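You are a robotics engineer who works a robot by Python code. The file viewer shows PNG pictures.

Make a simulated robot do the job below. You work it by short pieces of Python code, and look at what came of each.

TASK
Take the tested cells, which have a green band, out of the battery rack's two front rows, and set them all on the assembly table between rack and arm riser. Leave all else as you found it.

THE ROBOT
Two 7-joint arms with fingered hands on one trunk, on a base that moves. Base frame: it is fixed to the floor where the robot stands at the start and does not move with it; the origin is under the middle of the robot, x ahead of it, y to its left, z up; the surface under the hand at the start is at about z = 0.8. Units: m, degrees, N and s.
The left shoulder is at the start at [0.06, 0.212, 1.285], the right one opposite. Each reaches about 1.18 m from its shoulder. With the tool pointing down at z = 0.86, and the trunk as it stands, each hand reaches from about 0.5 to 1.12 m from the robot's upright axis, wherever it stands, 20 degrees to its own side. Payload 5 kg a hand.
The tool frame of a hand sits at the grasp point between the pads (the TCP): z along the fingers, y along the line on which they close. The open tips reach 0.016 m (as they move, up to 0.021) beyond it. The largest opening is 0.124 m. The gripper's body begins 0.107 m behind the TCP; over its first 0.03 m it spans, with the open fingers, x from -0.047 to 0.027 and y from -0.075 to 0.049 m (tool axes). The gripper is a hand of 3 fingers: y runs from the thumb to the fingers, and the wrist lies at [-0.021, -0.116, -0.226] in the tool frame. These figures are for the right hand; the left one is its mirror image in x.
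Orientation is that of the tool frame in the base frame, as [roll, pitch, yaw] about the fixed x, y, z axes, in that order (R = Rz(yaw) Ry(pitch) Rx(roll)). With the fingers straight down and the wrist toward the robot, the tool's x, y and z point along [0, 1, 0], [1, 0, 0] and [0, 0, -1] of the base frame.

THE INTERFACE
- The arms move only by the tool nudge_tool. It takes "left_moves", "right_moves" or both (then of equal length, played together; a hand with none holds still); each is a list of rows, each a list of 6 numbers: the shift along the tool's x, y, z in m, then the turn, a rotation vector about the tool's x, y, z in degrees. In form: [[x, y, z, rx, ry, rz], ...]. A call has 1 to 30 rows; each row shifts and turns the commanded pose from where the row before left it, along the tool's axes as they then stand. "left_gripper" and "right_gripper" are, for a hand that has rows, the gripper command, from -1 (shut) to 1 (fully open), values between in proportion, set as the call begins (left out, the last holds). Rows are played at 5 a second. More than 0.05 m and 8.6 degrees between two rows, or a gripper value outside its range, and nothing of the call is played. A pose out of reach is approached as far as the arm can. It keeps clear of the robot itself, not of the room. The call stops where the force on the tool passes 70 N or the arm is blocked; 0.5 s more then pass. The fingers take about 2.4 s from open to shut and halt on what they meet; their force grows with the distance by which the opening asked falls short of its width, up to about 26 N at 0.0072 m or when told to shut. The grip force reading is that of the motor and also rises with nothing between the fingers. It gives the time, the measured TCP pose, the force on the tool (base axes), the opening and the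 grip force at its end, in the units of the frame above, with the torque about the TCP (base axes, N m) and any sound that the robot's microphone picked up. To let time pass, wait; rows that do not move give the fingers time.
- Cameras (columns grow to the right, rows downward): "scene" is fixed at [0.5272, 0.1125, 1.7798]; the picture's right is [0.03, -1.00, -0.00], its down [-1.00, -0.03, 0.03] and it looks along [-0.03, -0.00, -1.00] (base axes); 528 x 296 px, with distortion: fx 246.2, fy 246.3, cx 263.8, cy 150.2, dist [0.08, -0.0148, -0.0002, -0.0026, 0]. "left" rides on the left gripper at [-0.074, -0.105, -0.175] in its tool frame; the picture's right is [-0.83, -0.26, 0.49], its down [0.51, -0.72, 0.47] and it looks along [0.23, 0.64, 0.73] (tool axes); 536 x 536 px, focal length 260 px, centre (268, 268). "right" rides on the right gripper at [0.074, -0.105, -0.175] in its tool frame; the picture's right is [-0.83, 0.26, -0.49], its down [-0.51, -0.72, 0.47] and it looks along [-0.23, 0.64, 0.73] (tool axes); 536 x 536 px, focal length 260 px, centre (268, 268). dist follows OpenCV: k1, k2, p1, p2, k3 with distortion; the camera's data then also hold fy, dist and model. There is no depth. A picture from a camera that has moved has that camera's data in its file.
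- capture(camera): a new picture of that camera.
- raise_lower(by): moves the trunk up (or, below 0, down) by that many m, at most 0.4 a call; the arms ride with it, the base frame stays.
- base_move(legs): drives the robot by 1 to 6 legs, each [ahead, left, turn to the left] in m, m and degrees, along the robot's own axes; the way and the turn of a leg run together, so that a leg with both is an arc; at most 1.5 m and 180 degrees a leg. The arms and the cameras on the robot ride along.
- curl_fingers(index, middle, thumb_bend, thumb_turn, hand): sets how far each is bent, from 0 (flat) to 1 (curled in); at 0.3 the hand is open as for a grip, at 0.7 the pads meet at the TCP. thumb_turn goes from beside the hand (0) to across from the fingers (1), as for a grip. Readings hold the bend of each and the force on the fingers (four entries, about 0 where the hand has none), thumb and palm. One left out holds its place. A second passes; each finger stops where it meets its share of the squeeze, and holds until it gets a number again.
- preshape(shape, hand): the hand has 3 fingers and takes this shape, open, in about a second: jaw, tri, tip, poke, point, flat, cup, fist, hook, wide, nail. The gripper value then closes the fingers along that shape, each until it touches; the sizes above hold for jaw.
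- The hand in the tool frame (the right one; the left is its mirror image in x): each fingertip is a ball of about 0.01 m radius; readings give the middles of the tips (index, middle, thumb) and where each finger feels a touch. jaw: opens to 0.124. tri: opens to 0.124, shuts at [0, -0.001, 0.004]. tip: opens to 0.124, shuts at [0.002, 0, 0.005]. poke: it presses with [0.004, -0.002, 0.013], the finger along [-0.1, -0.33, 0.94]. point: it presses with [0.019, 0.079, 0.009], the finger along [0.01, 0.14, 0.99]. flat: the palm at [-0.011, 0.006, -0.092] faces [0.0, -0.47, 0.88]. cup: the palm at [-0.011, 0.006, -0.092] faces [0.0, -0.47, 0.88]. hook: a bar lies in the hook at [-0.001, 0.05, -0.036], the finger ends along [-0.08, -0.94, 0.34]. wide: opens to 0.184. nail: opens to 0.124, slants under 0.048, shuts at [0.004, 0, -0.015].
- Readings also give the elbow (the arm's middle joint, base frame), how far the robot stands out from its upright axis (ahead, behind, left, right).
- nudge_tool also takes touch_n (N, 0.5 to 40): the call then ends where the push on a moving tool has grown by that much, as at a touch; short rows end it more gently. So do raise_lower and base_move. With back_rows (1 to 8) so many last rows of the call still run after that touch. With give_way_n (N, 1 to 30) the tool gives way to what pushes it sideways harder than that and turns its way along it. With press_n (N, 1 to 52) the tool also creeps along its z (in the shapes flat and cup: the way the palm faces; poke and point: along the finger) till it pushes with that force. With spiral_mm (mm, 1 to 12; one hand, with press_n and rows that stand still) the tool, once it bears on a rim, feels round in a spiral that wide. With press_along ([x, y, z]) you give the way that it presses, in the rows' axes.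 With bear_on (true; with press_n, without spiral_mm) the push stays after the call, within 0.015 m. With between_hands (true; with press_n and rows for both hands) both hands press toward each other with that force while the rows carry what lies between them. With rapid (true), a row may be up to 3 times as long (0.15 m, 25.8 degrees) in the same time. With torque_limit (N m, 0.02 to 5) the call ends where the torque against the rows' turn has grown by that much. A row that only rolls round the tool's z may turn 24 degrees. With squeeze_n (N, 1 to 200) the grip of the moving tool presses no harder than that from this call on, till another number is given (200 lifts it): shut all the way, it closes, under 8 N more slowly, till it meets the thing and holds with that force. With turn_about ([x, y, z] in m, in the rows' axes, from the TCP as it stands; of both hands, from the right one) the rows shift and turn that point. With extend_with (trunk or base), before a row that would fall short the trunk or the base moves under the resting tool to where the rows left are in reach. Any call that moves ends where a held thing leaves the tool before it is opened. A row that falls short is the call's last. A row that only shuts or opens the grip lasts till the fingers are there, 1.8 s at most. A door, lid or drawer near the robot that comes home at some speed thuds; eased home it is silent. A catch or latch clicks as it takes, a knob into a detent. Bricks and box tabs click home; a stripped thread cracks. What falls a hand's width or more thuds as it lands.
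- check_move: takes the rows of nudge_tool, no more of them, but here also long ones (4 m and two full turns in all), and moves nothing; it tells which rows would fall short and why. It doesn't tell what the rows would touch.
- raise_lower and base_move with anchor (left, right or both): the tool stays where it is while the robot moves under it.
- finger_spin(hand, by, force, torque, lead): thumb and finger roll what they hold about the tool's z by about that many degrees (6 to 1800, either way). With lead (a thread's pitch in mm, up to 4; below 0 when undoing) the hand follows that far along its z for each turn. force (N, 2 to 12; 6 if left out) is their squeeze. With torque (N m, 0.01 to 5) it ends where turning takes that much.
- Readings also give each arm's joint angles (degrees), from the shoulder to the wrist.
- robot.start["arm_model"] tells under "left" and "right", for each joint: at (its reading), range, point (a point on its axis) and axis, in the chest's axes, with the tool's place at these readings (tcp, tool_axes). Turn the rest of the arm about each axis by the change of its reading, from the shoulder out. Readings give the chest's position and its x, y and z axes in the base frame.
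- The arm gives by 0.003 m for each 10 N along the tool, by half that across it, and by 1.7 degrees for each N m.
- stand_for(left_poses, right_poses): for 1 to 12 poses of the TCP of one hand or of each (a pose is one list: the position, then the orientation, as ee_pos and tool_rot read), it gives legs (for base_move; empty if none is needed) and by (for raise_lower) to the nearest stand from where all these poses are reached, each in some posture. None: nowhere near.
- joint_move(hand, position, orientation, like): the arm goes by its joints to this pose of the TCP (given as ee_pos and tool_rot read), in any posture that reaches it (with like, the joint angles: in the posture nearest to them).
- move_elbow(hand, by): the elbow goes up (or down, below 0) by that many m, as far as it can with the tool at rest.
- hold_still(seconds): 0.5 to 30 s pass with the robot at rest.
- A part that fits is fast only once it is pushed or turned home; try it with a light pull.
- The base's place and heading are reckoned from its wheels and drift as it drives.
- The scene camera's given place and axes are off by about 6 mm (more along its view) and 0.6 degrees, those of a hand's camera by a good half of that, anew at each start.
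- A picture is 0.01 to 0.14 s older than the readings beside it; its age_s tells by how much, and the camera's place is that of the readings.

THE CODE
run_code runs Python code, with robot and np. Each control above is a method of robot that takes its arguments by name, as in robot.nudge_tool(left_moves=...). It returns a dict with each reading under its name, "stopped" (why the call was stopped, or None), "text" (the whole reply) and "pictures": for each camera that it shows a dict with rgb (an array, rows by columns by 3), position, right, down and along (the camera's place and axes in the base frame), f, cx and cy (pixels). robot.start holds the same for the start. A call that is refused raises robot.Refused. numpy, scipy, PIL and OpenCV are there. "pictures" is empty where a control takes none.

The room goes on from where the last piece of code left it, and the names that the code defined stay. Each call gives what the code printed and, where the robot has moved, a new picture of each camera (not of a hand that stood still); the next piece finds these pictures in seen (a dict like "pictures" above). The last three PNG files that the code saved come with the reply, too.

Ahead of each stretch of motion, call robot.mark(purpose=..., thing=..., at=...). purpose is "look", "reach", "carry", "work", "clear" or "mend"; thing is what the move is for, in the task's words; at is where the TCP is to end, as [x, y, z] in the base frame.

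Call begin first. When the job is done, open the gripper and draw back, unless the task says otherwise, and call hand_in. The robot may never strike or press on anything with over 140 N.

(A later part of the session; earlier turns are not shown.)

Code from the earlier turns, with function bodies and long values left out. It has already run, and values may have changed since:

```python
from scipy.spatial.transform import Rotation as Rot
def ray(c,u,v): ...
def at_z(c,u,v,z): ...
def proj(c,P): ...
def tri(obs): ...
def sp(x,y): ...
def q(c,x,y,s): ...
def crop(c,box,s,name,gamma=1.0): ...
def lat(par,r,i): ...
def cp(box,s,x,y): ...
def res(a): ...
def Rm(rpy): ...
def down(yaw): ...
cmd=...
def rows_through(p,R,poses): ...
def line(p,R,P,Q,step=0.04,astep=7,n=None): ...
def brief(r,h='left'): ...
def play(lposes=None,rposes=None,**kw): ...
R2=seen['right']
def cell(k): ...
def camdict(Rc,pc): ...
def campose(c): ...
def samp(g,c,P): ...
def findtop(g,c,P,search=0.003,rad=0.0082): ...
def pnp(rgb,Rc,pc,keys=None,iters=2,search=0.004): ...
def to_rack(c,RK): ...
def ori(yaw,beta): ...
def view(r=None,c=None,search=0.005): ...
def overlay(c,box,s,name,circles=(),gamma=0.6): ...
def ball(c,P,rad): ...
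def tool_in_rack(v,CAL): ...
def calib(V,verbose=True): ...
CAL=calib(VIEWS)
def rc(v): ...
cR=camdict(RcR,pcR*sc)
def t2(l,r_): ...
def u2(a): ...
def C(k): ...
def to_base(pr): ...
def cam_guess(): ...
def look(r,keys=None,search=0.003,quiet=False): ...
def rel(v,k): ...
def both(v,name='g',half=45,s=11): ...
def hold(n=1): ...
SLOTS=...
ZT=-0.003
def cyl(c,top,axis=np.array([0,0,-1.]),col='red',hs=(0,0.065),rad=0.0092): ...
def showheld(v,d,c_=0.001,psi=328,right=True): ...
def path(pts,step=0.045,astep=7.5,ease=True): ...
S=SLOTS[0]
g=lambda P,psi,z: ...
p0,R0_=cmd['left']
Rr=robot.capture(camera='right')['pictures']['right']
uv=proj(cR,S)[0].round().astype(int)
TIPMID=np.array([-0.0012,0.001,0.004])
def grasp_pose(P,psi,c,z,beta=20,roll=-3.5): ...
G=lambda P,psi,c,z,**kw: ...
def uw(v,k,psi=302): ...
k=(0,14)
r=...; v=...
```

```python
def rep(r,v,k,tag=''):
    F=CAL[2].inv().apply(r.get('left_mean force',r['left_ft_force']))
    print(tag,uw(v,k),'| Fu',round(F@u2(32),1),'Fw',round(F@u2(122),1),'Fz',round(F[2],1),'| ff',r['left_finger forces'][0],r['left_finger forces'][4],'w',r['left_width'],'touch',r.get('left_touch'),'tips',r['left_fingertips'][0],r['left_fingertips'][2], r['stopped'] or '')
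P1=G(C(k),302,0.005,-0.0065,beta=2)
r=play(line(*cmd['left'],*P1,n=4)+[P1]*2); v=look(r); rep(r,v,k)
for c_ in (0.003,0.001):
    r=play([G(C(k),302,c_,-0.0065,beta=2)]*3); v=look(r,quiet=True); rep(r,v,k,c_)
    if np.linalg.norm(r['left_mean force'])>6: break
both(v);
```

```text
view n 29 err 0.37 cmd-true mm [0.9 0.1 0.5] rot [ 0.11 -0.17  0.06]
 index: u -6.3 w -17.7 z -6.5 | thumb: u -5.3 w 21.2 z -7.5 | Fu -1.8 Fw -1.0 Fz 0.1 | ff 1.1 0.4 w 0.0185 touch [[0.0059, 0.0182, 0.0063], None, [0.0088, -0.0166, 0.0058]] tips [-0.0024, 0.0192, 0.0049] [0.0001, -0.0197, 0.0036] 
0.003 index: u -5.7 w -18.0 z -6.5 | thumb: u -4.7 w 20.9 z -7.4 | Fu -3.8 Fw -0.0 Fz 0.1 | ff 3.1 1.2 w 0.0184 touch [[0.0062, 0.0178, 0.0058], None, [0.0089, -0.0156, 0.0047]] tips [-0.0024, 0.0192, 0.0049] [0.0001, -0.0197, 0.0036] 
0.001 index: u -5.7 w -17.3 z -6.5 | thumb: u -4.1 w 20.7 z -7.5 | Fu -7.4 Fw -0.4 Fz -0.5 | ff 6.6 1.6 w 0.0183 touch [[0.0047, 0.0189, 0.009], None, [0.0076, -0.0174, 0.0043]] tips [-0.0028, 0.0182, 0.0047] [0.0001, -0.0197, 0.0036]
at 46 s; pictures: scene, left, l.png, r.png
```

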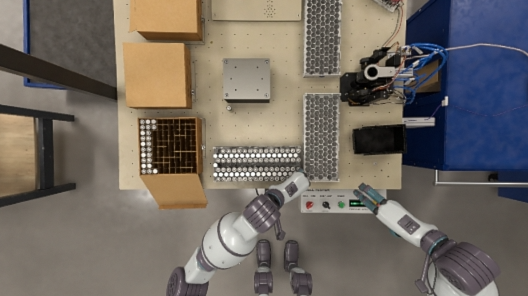

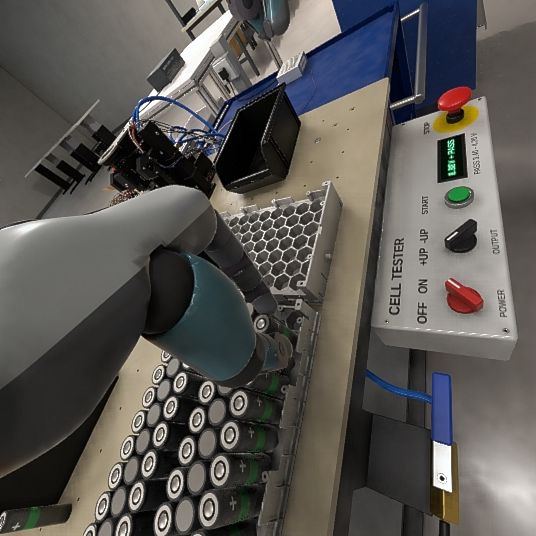

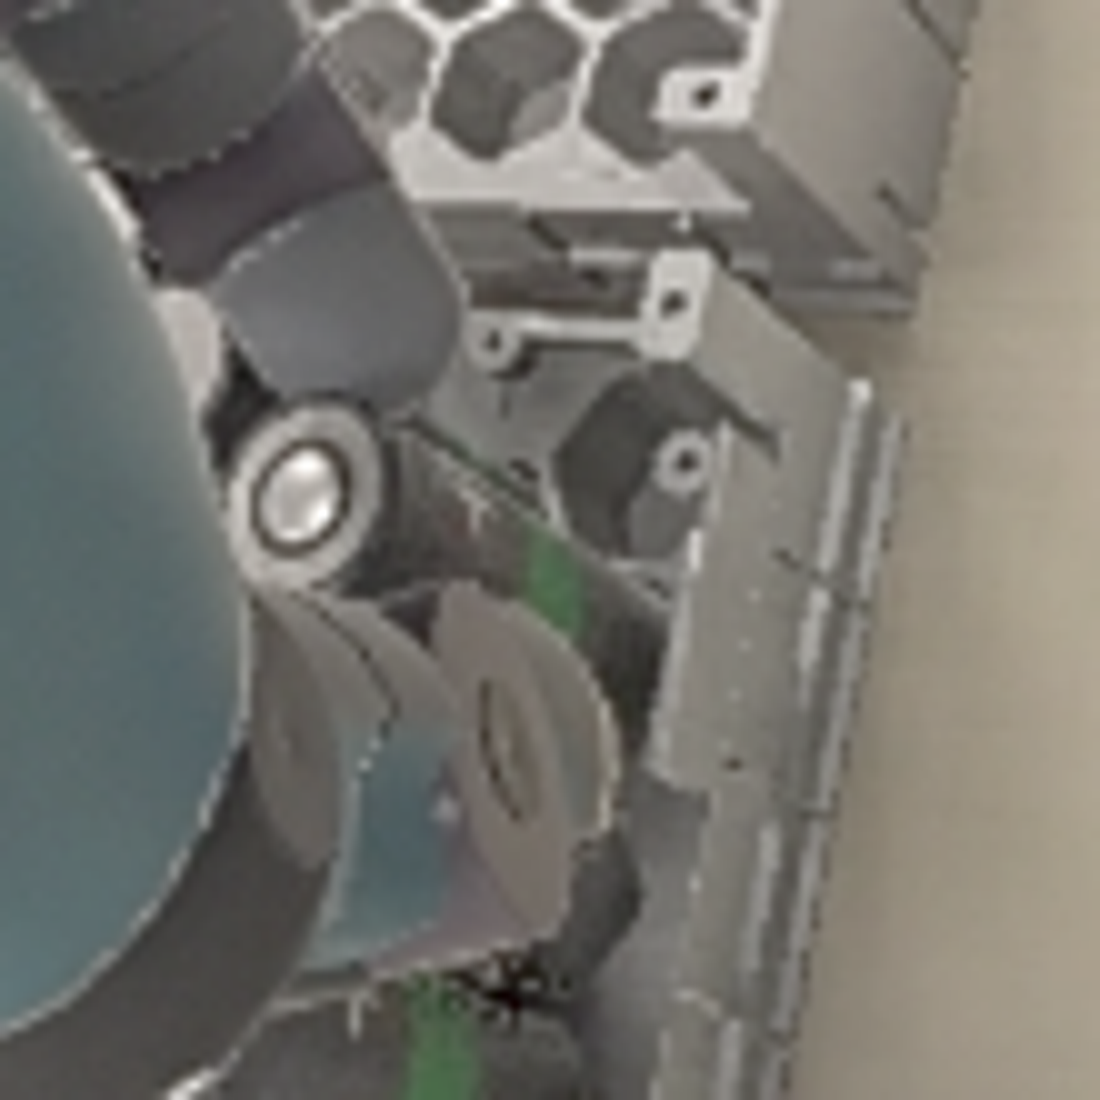

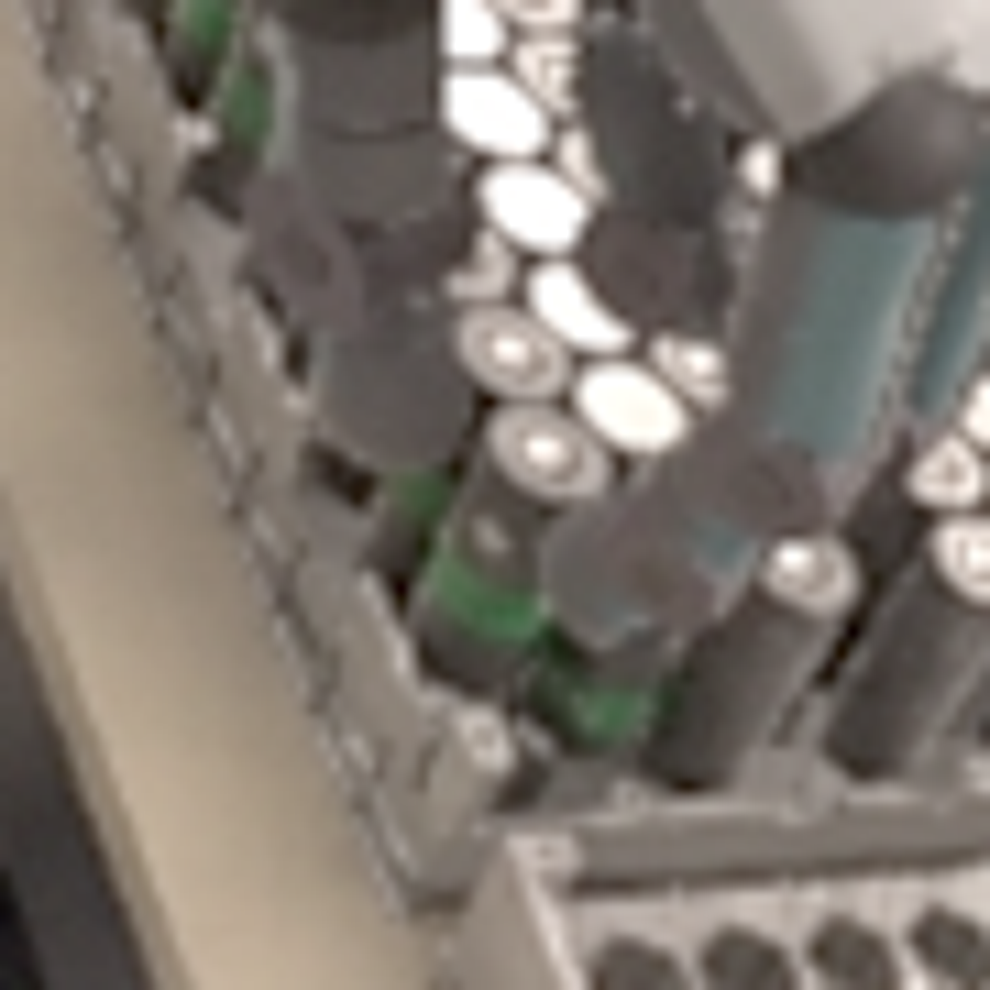

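```python
P1=G(C(k),299,0.0005,-0.0065,beta=2)
r=play([P1]*2); v=look(r,quiet=True); rep(r,v,k,'in')
r=play([P1],left_gripper=-1,squeeze_n=6); v=look(r,quiet=True); rep(r,v,k,'shut'); print(r['left_ft_force'],r['left_grasp_force'])
both(v);
```

```text
in index: u -5.1 w -16.5 z -7.4 | thumb: u -3.6 w 22.1 z -7.5 | Fu -6.8 Fw 0.6 Fz 0.2 | ff 2.7 3.8 w 0.0206 touch [[0.006, 0.0194, 0.0055], None, [0.007, -0.0171, 0.0039]] tips [-0.0021, 0.0182, 0.005] [-0.0012, -0.0204, 0.0029] 
shut index: u -5.3 w -15.5 z -8.1 | thumb: u -5.9 w 16.3 z -8.9 | Fu -6.0 Fw 0.9 Fz 0.8 | ff 8.9 6.8 w 0.0121 touch [[0.0019, 0.0121, 0.0053], None, [0.0018, -0.0086, 0.0042]] tips [-0.0025, 0.0165, 0.0054] [-0.0036, -0.0153, 0.0043] 
[-4.5, -3.5, 0.5] 6.3
at 48 s; pictures: scene, left, l.png, r.png
```

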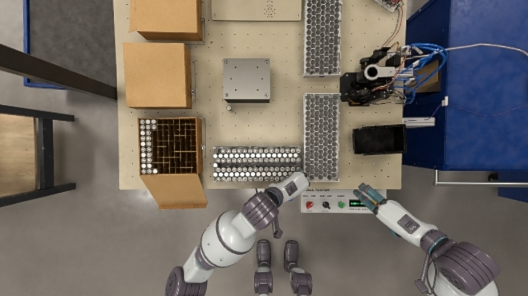

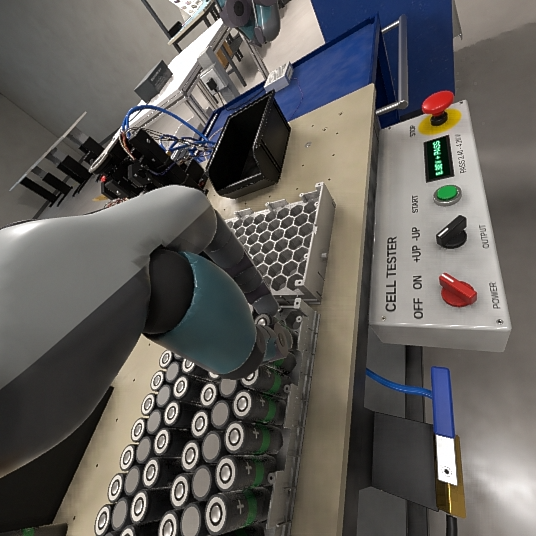

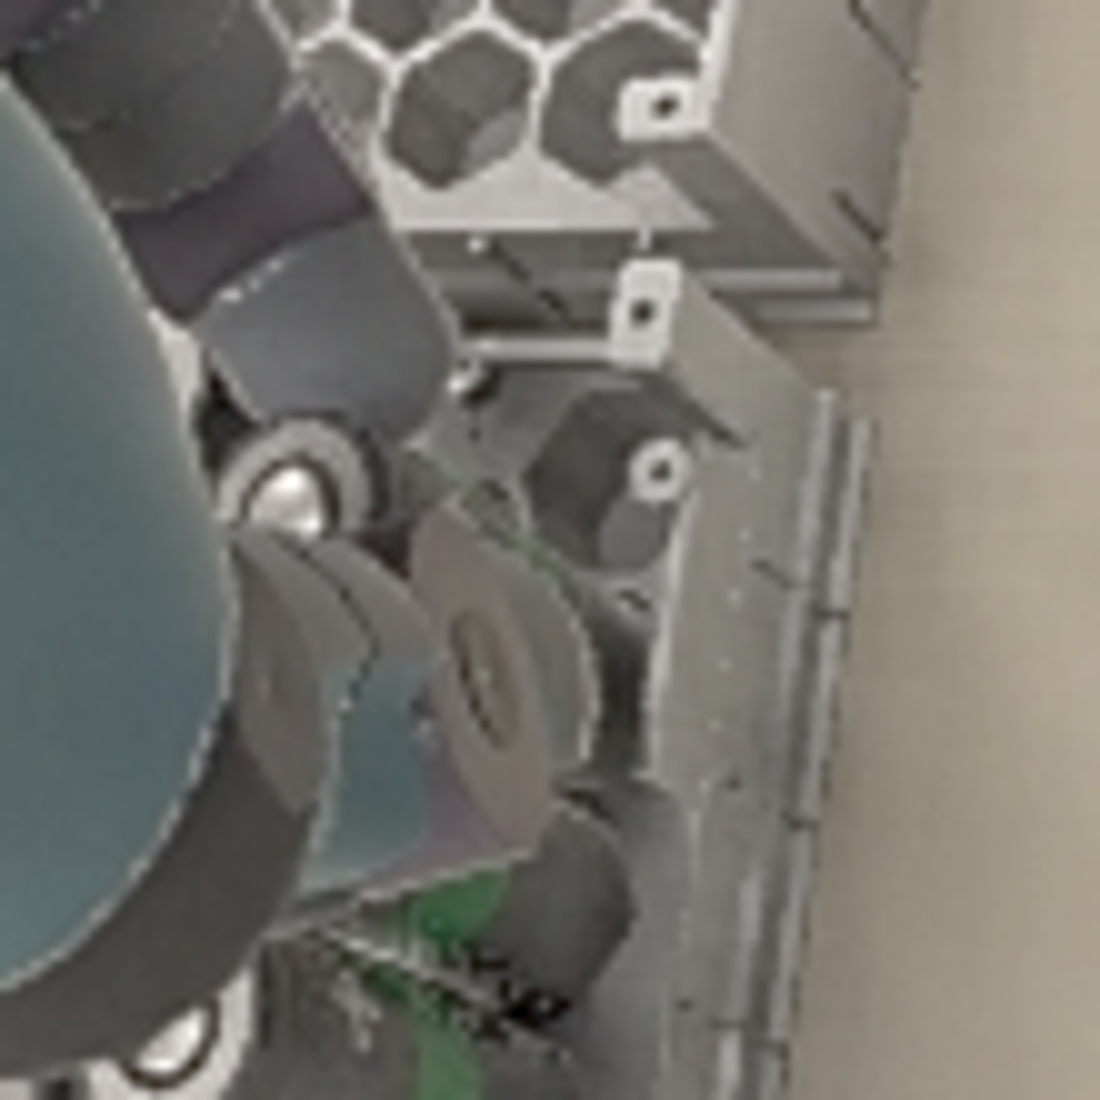

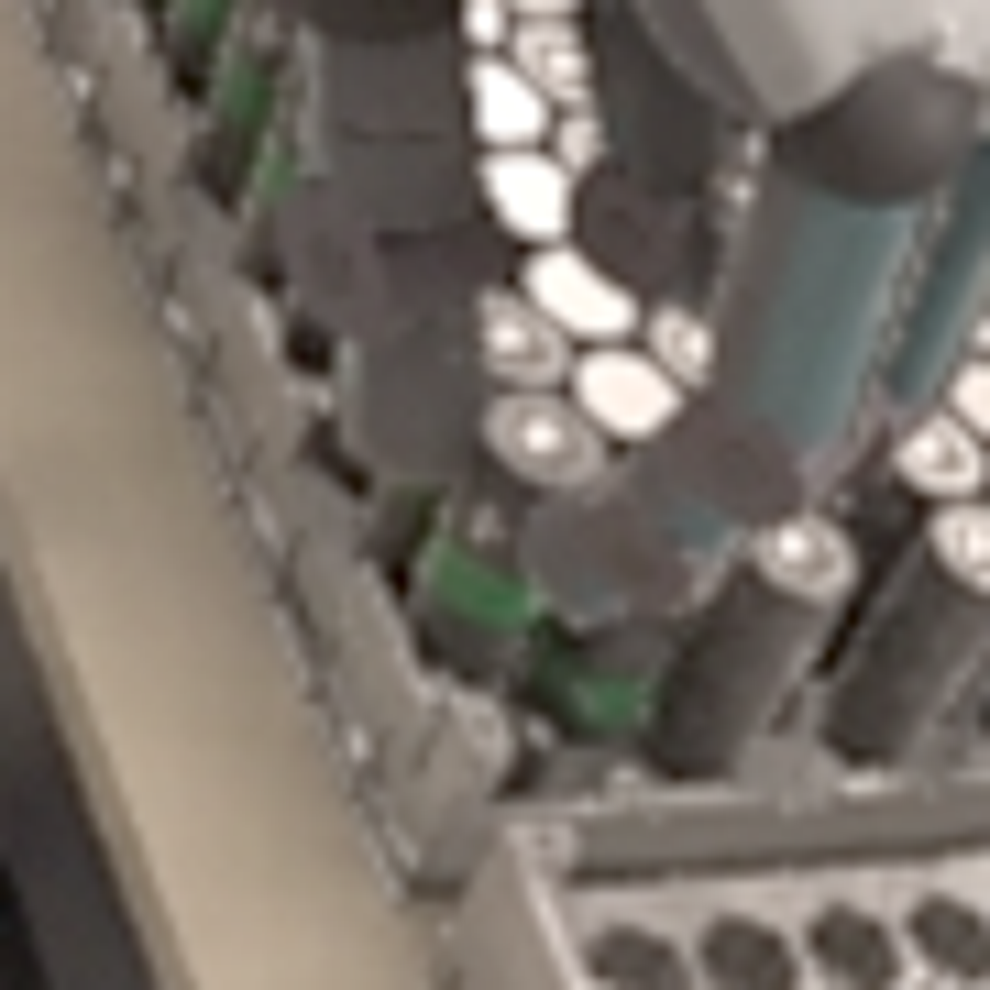

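```python
def topof(v,P,search=0.004):
    g_=v['c']['rgb'].astype(float).mean(2); Q,ql=findtop(g_,camdict(v['Rc'],v['pc']),P/CAL[4],search); return Q*CAL[4],ql
robot.mark(purpose="carry",thing="tested cell",at=G(SLOTS[1],299,0.005,-0.0095,beta=2)[0].round(4).tolist())
r=play([G(C(k),299,c_,z,beta=2) for c_,z in ((0.003,-0.006),(0.0055,-0.0045),(0.0065,-0.002),(0.0065,-0.002),(0.0065,-0.002))]); v=look(r,quiet=True); rep(r,v,k,'up'); print(r['left_grasp_force'])
both(v);
```

```text
up index: u -9.8 w -11.5 z -3.7 | thumb: u -9.7 w 13.1 z -2.9 | Fu -3.9 Fw -0.3 Fz -1.3 | ff 3.8 2.3 w 0.0109 touch [[0.0033, 0.0097, 0.0049], None, [0.0036, -0.0042, 0.0034]] tips [-0.0023, 0.0132, 0.0042] [-0.0025, -0.0113, 0.002] 
6.3
at 49 s; pictures: scene, left, l.png, r.png
```

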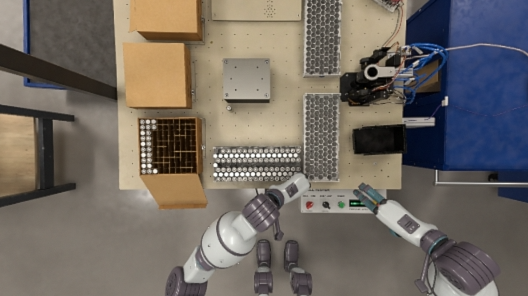

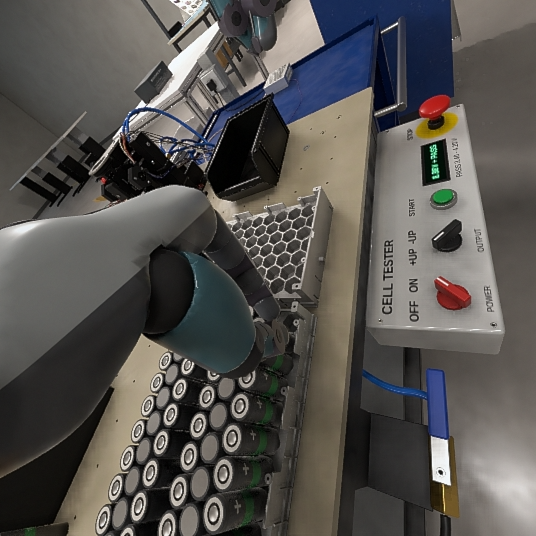

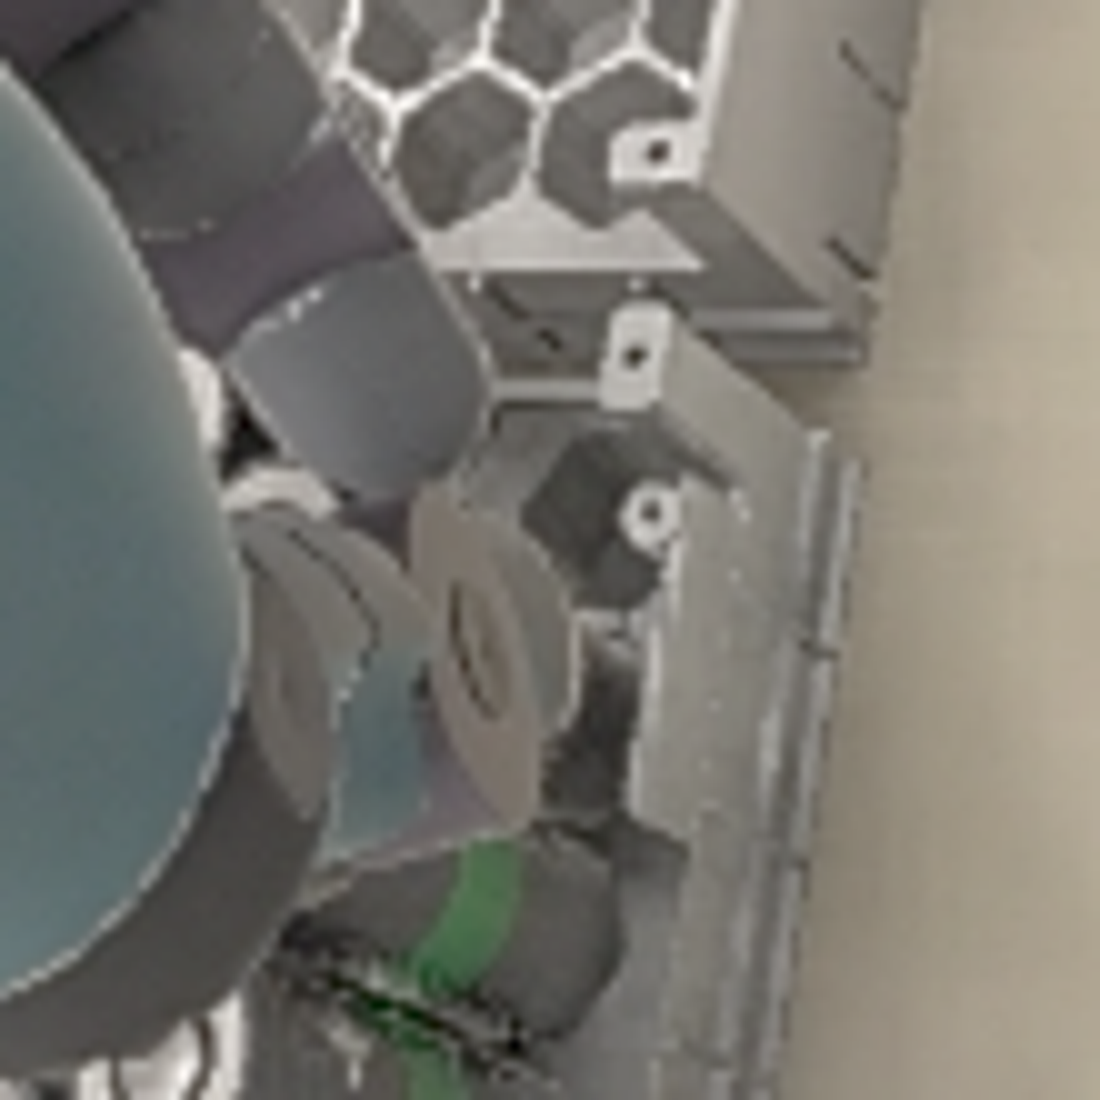

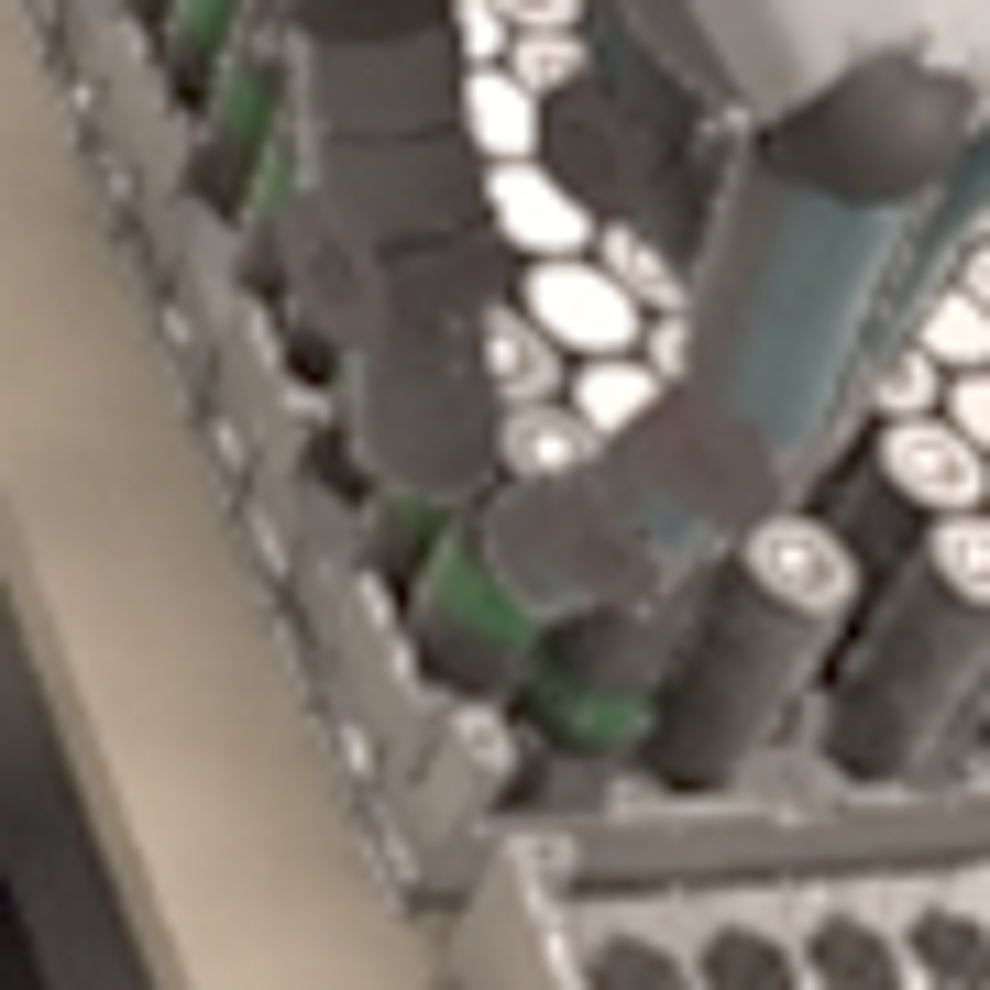

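```python
Rr=robot.capture(camera='right')['pictures']['right']
uv=proj(cR,C(k))[0].round().astype(int)
box=(uv[0]-25,uv[1]-25,uv[0]+25,uv[1]+35)
cs=sum([cyl(cR,C(q_),hs=(0,),rad=0.0077,col='red')+cyl(cR,C(q_),hs=(0,),rad=0.0005,col='red') for q_ in [(0,14),(0,13),(1,14),(1,15),(1,13),(2,15)]],[])
overlay(Rr,box,18,'r.png',cs); overlay(R2,box,18,'s.png',cs)
print(v['tips']-C(k))
```

```text
[[-0.00223415 -0.01491354 -0.00369543]
 [-0.00318662  0.00891267  0.07097628]
 [-0.01516753  0.00599658 -0.00290514]]
at 49 s; pictures: r.png, s.png
```

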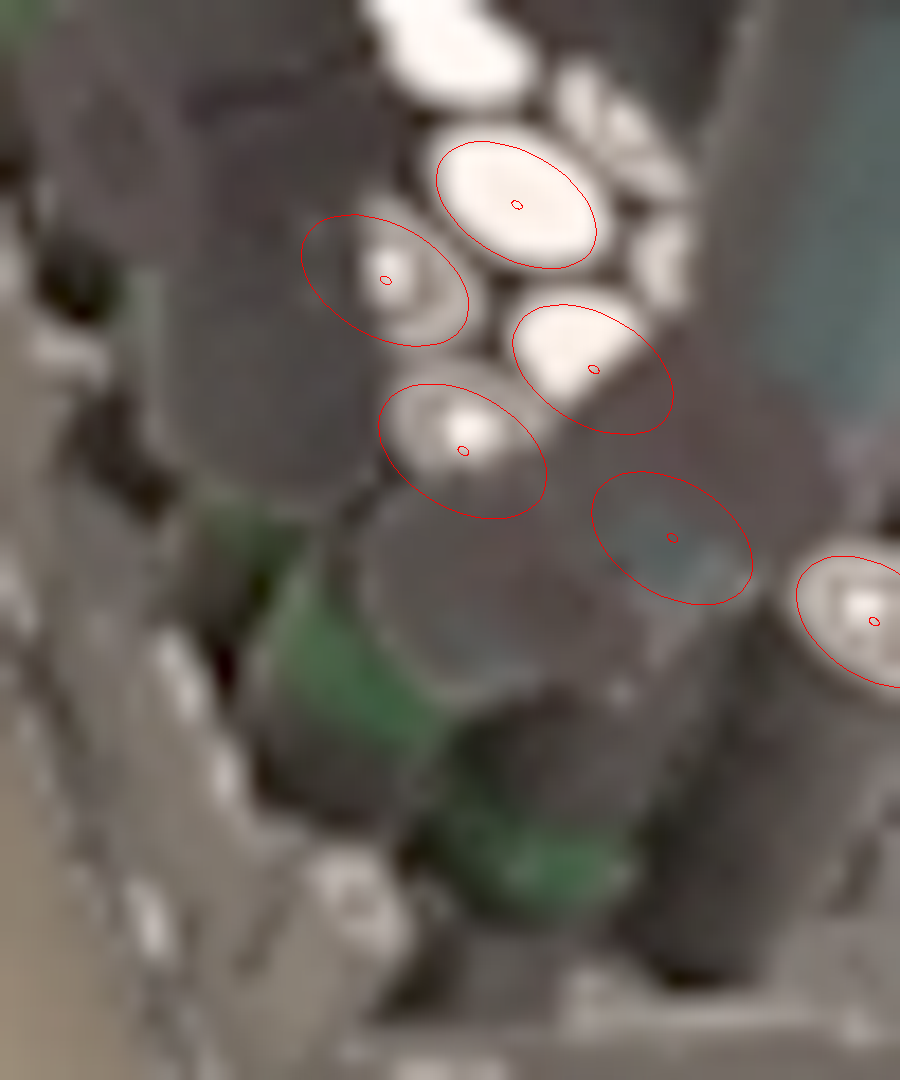

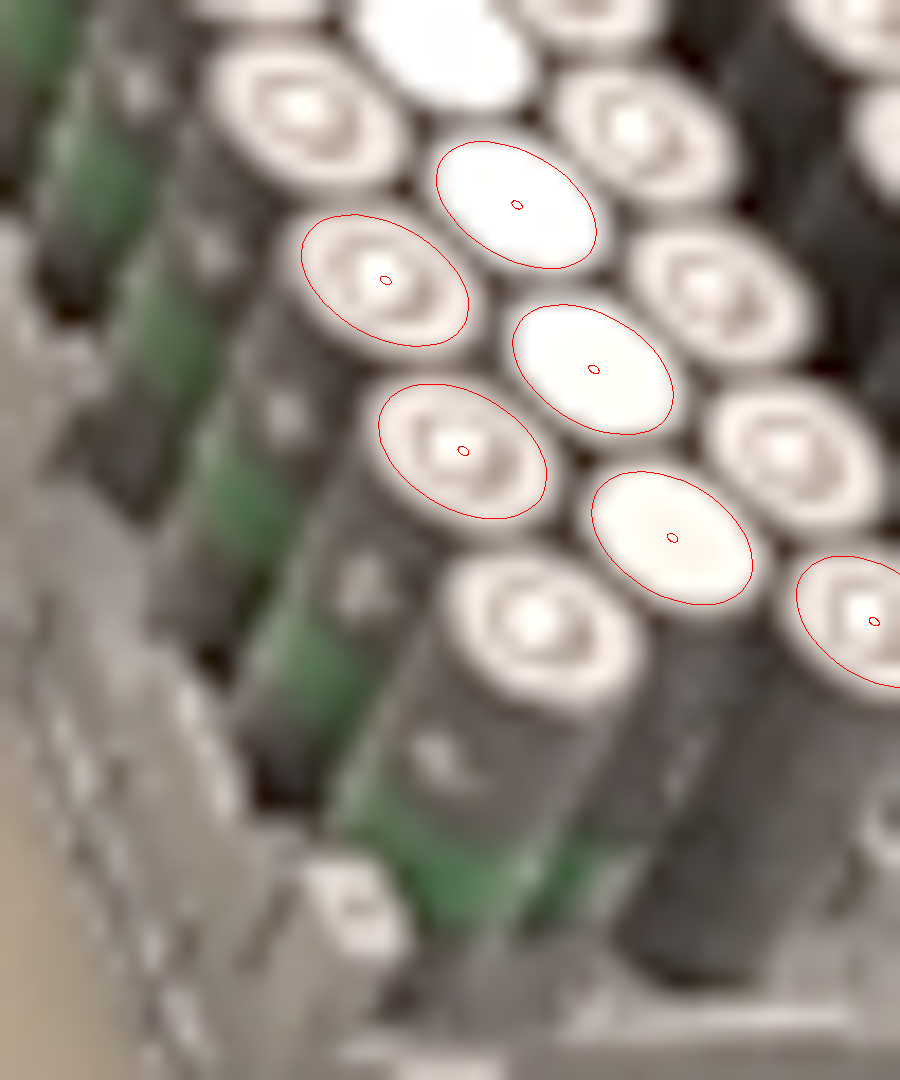

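```python
robot.mark(purpose="mend",thing="tested cell",at=G(C(k),300,0.008,0.022,beta=0)[0].round(4).tolist())
r=play([G(C(k),299,0.009,-0.001,beta=2),G(C(k),299.5,0.010,0.008,beta=1),G(C(k),300,0.009,0.022,beta=0)],left_gripper=-0.66); brief(r)
r=robot.preshape(shape='nail',hand='left'); brief(r)
r=play(hold(1),left_gripper=-0.62); brief(r); print(r['left_bend'])
v=look(r); print(uw(v,k)); both(v);
```

```text
t 50.4 stop None pos [0.3894, 0.0034, 0.8952] [176.8, -0.2, 34.0] F [-0.4, -0.3, 0.0] w 0.0206 gf 0.1 ff [0.0, 0.0, 0.0, 0.0, 0.0, 0.0] tips [[-0.0027, 0.0185, 0.0051], [0.0114, -0.0044, -0.0636], [-0.0007, -0.0199, 0.0036]]
t 51.3 stop None pos [0.3894, 0.0034, 0.8953] [176.8, -0.3, 34.0] F [-0.1, 0.3, 0.6] w 0.1114 gf 0.1 ff [0.0, 0.0, 0.1, 0.1, 0.1, 0.0] tips [[0.0, 0.0697, 0.0027], [0.0131, -0.0043, -0.0571], [-0.0004, -0.071, 0.0029]]
t 54.2 stop None pos [0.3894, 0.0034, 0.8953] [176.8, -0.3, 34.0] F [0.6, -0.5, -0.5] w 0.0241 gf 0.1 ff [0.0, 0.1, 0.0, 0.0, 0.1, 0.0] tips [[-0.0052, 0.0219, -0.0142], [0.0113, -0.0055, -0.0574], [-0.0031, -0.023, -0.0163]]
    left_mean force [0.04, -0.17, -0.2]
    right_mean force [0.02, 0.05, -0.01]
[0.72, 0.93, 0.5, 1.0]
 view n 22 err 0.25 cmd-true mm [ 1.1 -0.2  0.5] rot [0.32 0.16 0.03]
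index: u -13.6 w -18.7 z 41.2 | thumb: u -11.7 w 26.3 z 40.8
at 54 s; pictures: scene, left, l.png, r.png
```

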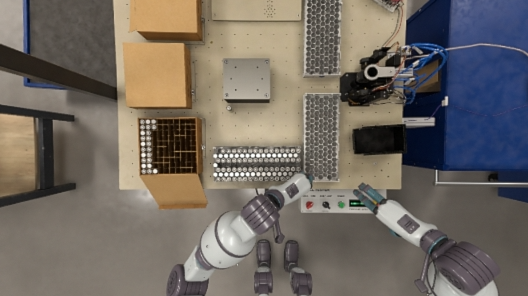

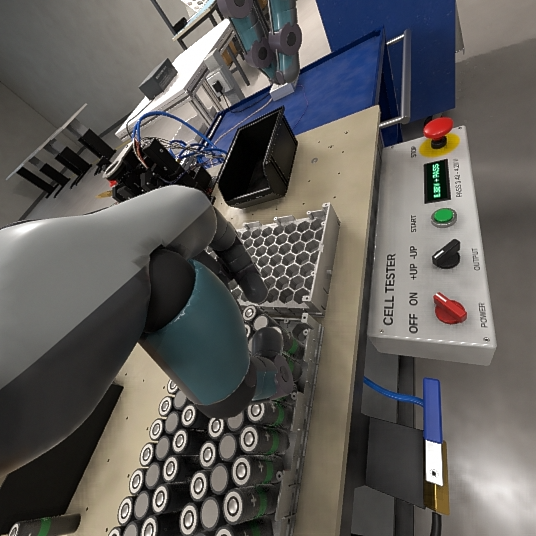

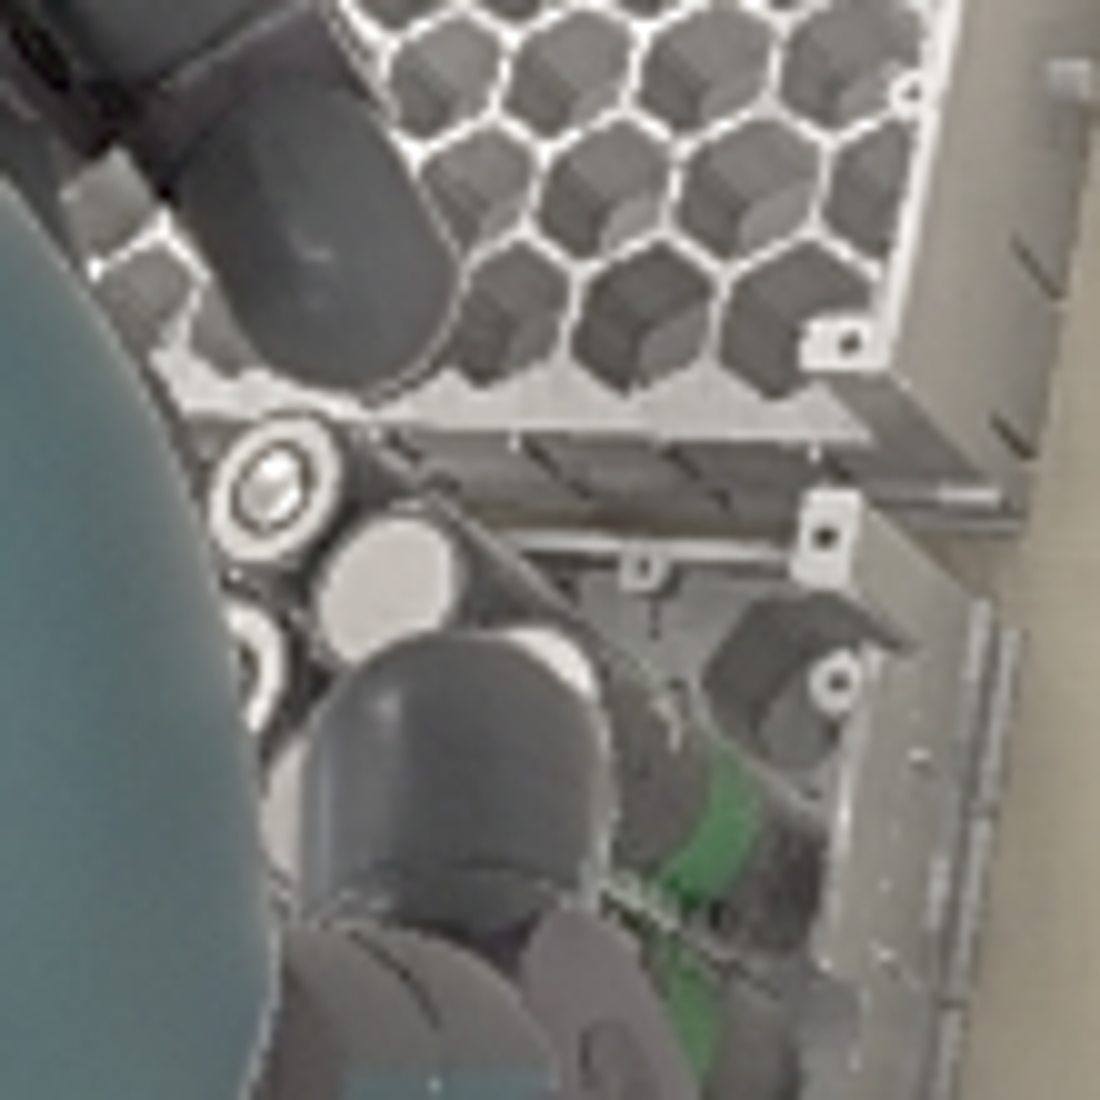

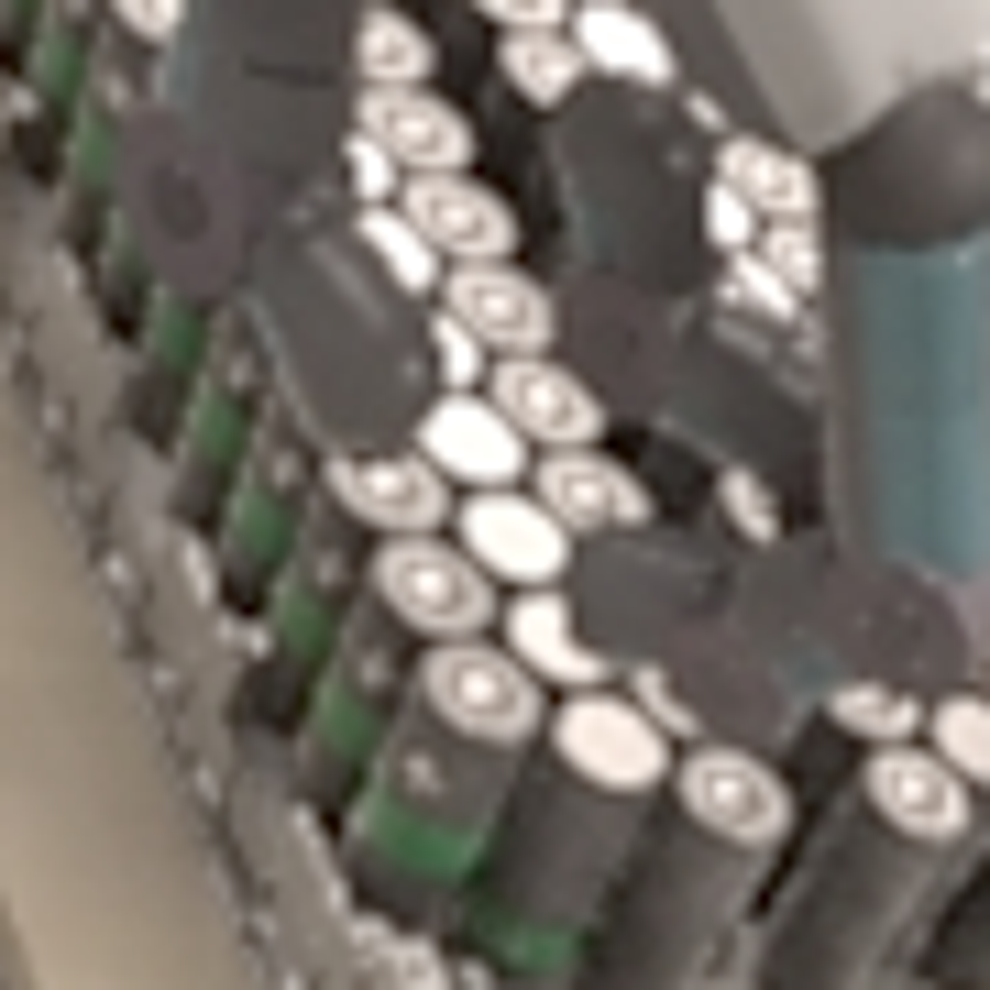

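```python
Rr=robot.capture(camera='right')['pictures']['right']
uv=proj(cR,v['tips'][[0,2]].mean(0))[0].round().astype(int); box=(uv[0]-45,uv[1]-45)
def ray_tool_x(c,px,v,x):
    d=v['Rt'].inv().apply(ray(c,*px)); o=v['Rt'].inv().apply(np.array(c['position'])-v['pt']); return o+d*(x-o[0])/d[0],d
for nm,px in (('thumb IP',(183,205)),('index DIP',(715,695)),('index PIP',(890,635))):
    for x in (-0.012,-0.016): 
        a,d_=ray_tool_x(cR,cp(box,11,*px),v,x); print(nm,(a*1e3).round(1),d_.round(2))
cL=rc(v)
overlay(Rr,(uv[0]-40,uv[1]-40,uv[0]+40,uv[1]+30),16,'r.png',[(ball(cR,v['tips'][0],.0085),'red'),(ball(cR,v['tips'][2],.0095),'yellow')],gamma=0.5)
uv=proj(cL,v['tips'][[0,2]].mean(0))[0].round().astype(int)
overlay(v['c'],(uv[0]-45,uv[1]-55,uv[0]+55,uv[1]+85),10,'l.png',[(ball(cL,v['tips'][0],.0085),'red'),(ball(cL,v['tips'][2],.0095),'yellow')],gamma=0.5)
```

```text
thumb IP [-12.  -49.3 -27.6] [ 0.7  -0.43  0.57]
thumb IP [-16.  -46.9 -30.8] [ 0.7  -0.43  0.57]
index DIP [-12.   39.  -18.6] [ 0.75 -0.23  0.62]
index DIP [-16.   40.3 -21.9] [ 0.75 -0.23  0.62]
index PIP [-12.   56.  -43.8] [ 0.78 -0.2   0.59]
index PIP [-16.   57.  -46.8] [ 0.78 -0.2   0.59]
at 54 s; pictures: r.png, l.png
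```

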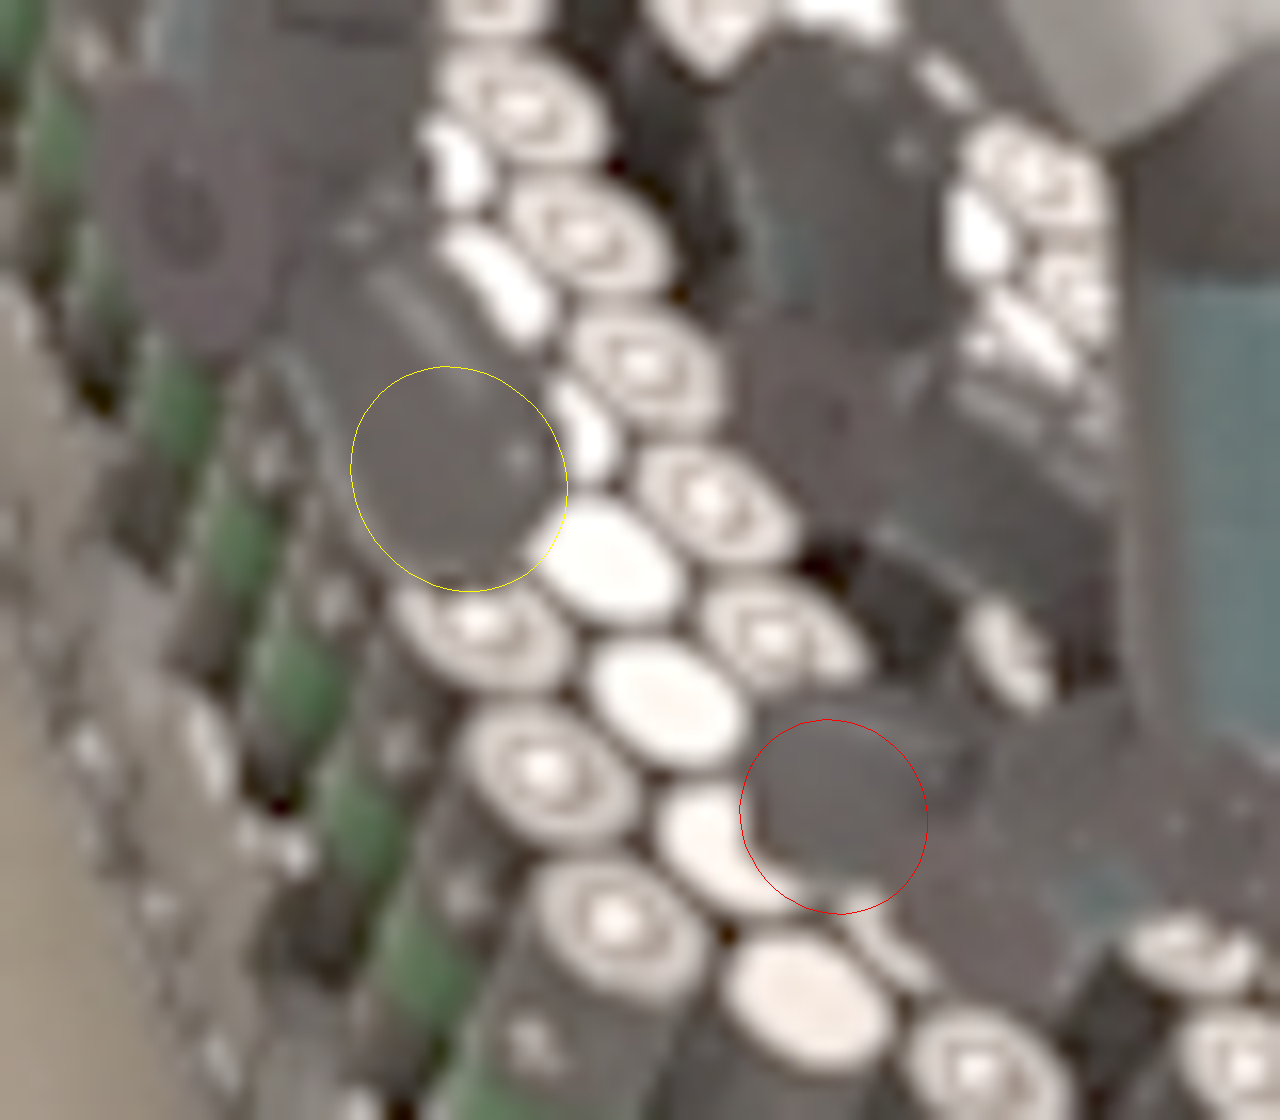

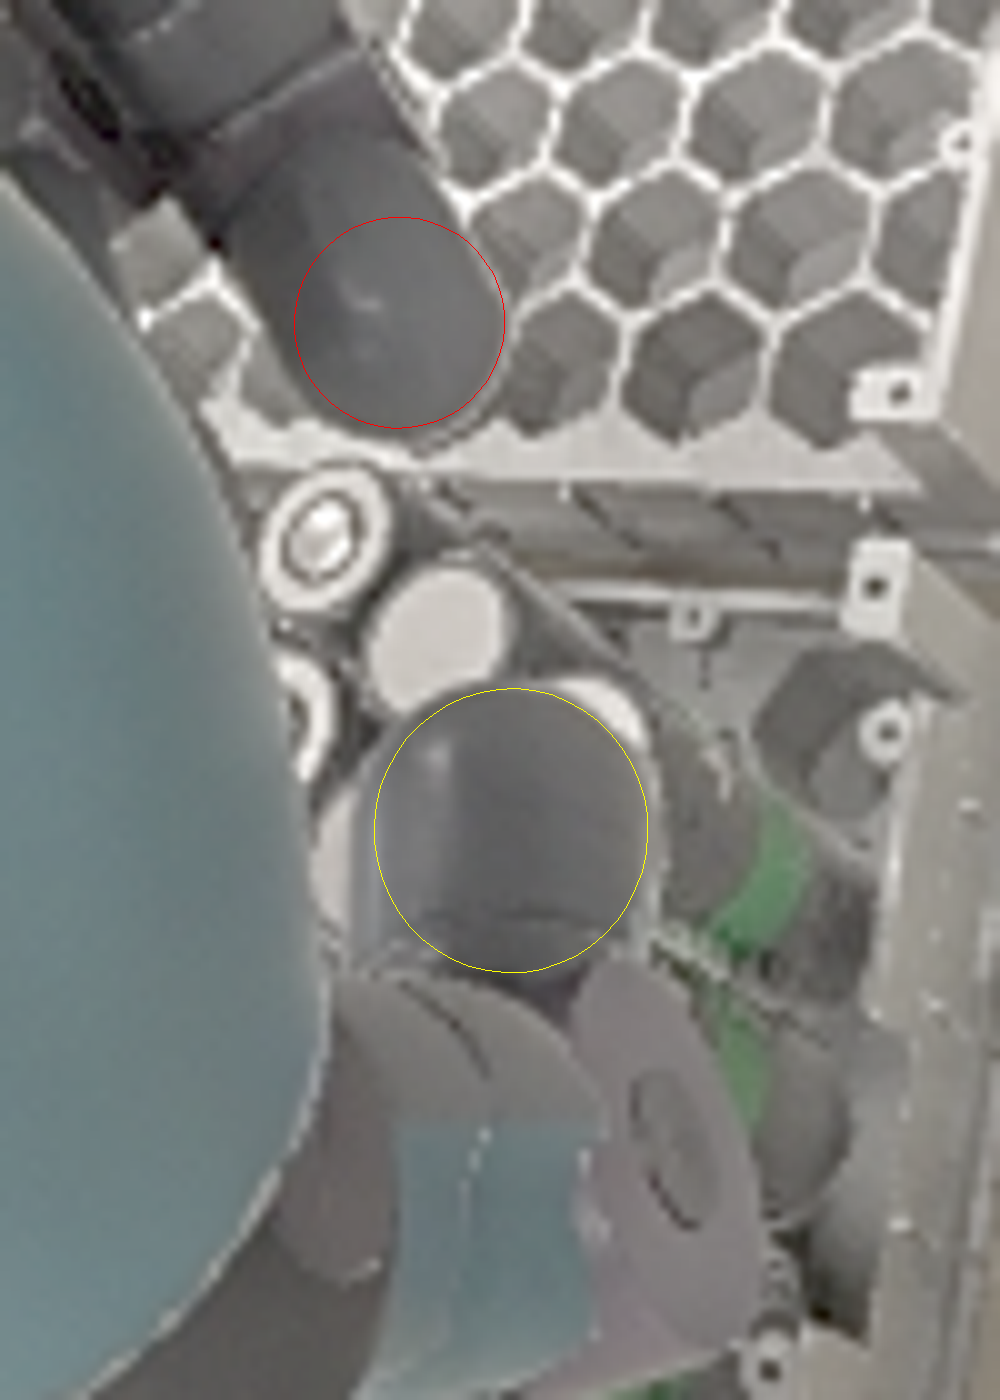

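```python
NAILMID=np.array([-0.004,-0.0005,-0.0152])
def npose(P,psi,c,z,beta=0,roll=-2.5):
    R=ori(psi+90+2.5,beta)*Rot.from_euler('x',roll,degrees=True); m=np.array([P[0],P[1],z])+c*u2(psi-90)
    return to_base((m-R.apply(NAILMID),R))
OFF=v['off'].copy()
robot.mark(purpose="look",thing="tested cell",at=npose(C(k),300,-0.009,0.009)[0].round(4).tolist())
r=play(line(*cmd['left'],*npose(C(k),300,-0.009,0.016),n=3)); 
r=play([npose(C(k),300,-0.009,z) for z in np.arange(0.014,0.004,-0.0015)],touch_n=3); v=look(r); rep(r,v,k)
both(v);
```

```text
view n 21 err 0.33 cmd-true mm [-0.7 -0.  -0.3] rot [ 0.06 -0.03  0.13]
 index: u 9.2 w -23.8 z 8.5 | thumb: u 11.4 w 20.4 z 9.0 | Fu -0.4 Fw -0.8 Fz 0.1 | ff 0.0 0.6 w 0.0242 touch [None, None, [-0.0017, -0.0229, -0.006]] tips [-0.0045, 0.0225, -0.0144] [-0.0018, -0.0216, -0.0168] stopped in row 7 (left hand): the force on the tool changed by as much as was asked; the commanded pose now lies on the row's line, as far along as the tool got
at 57 s; pictures: scene, left, l.png, r.png
```

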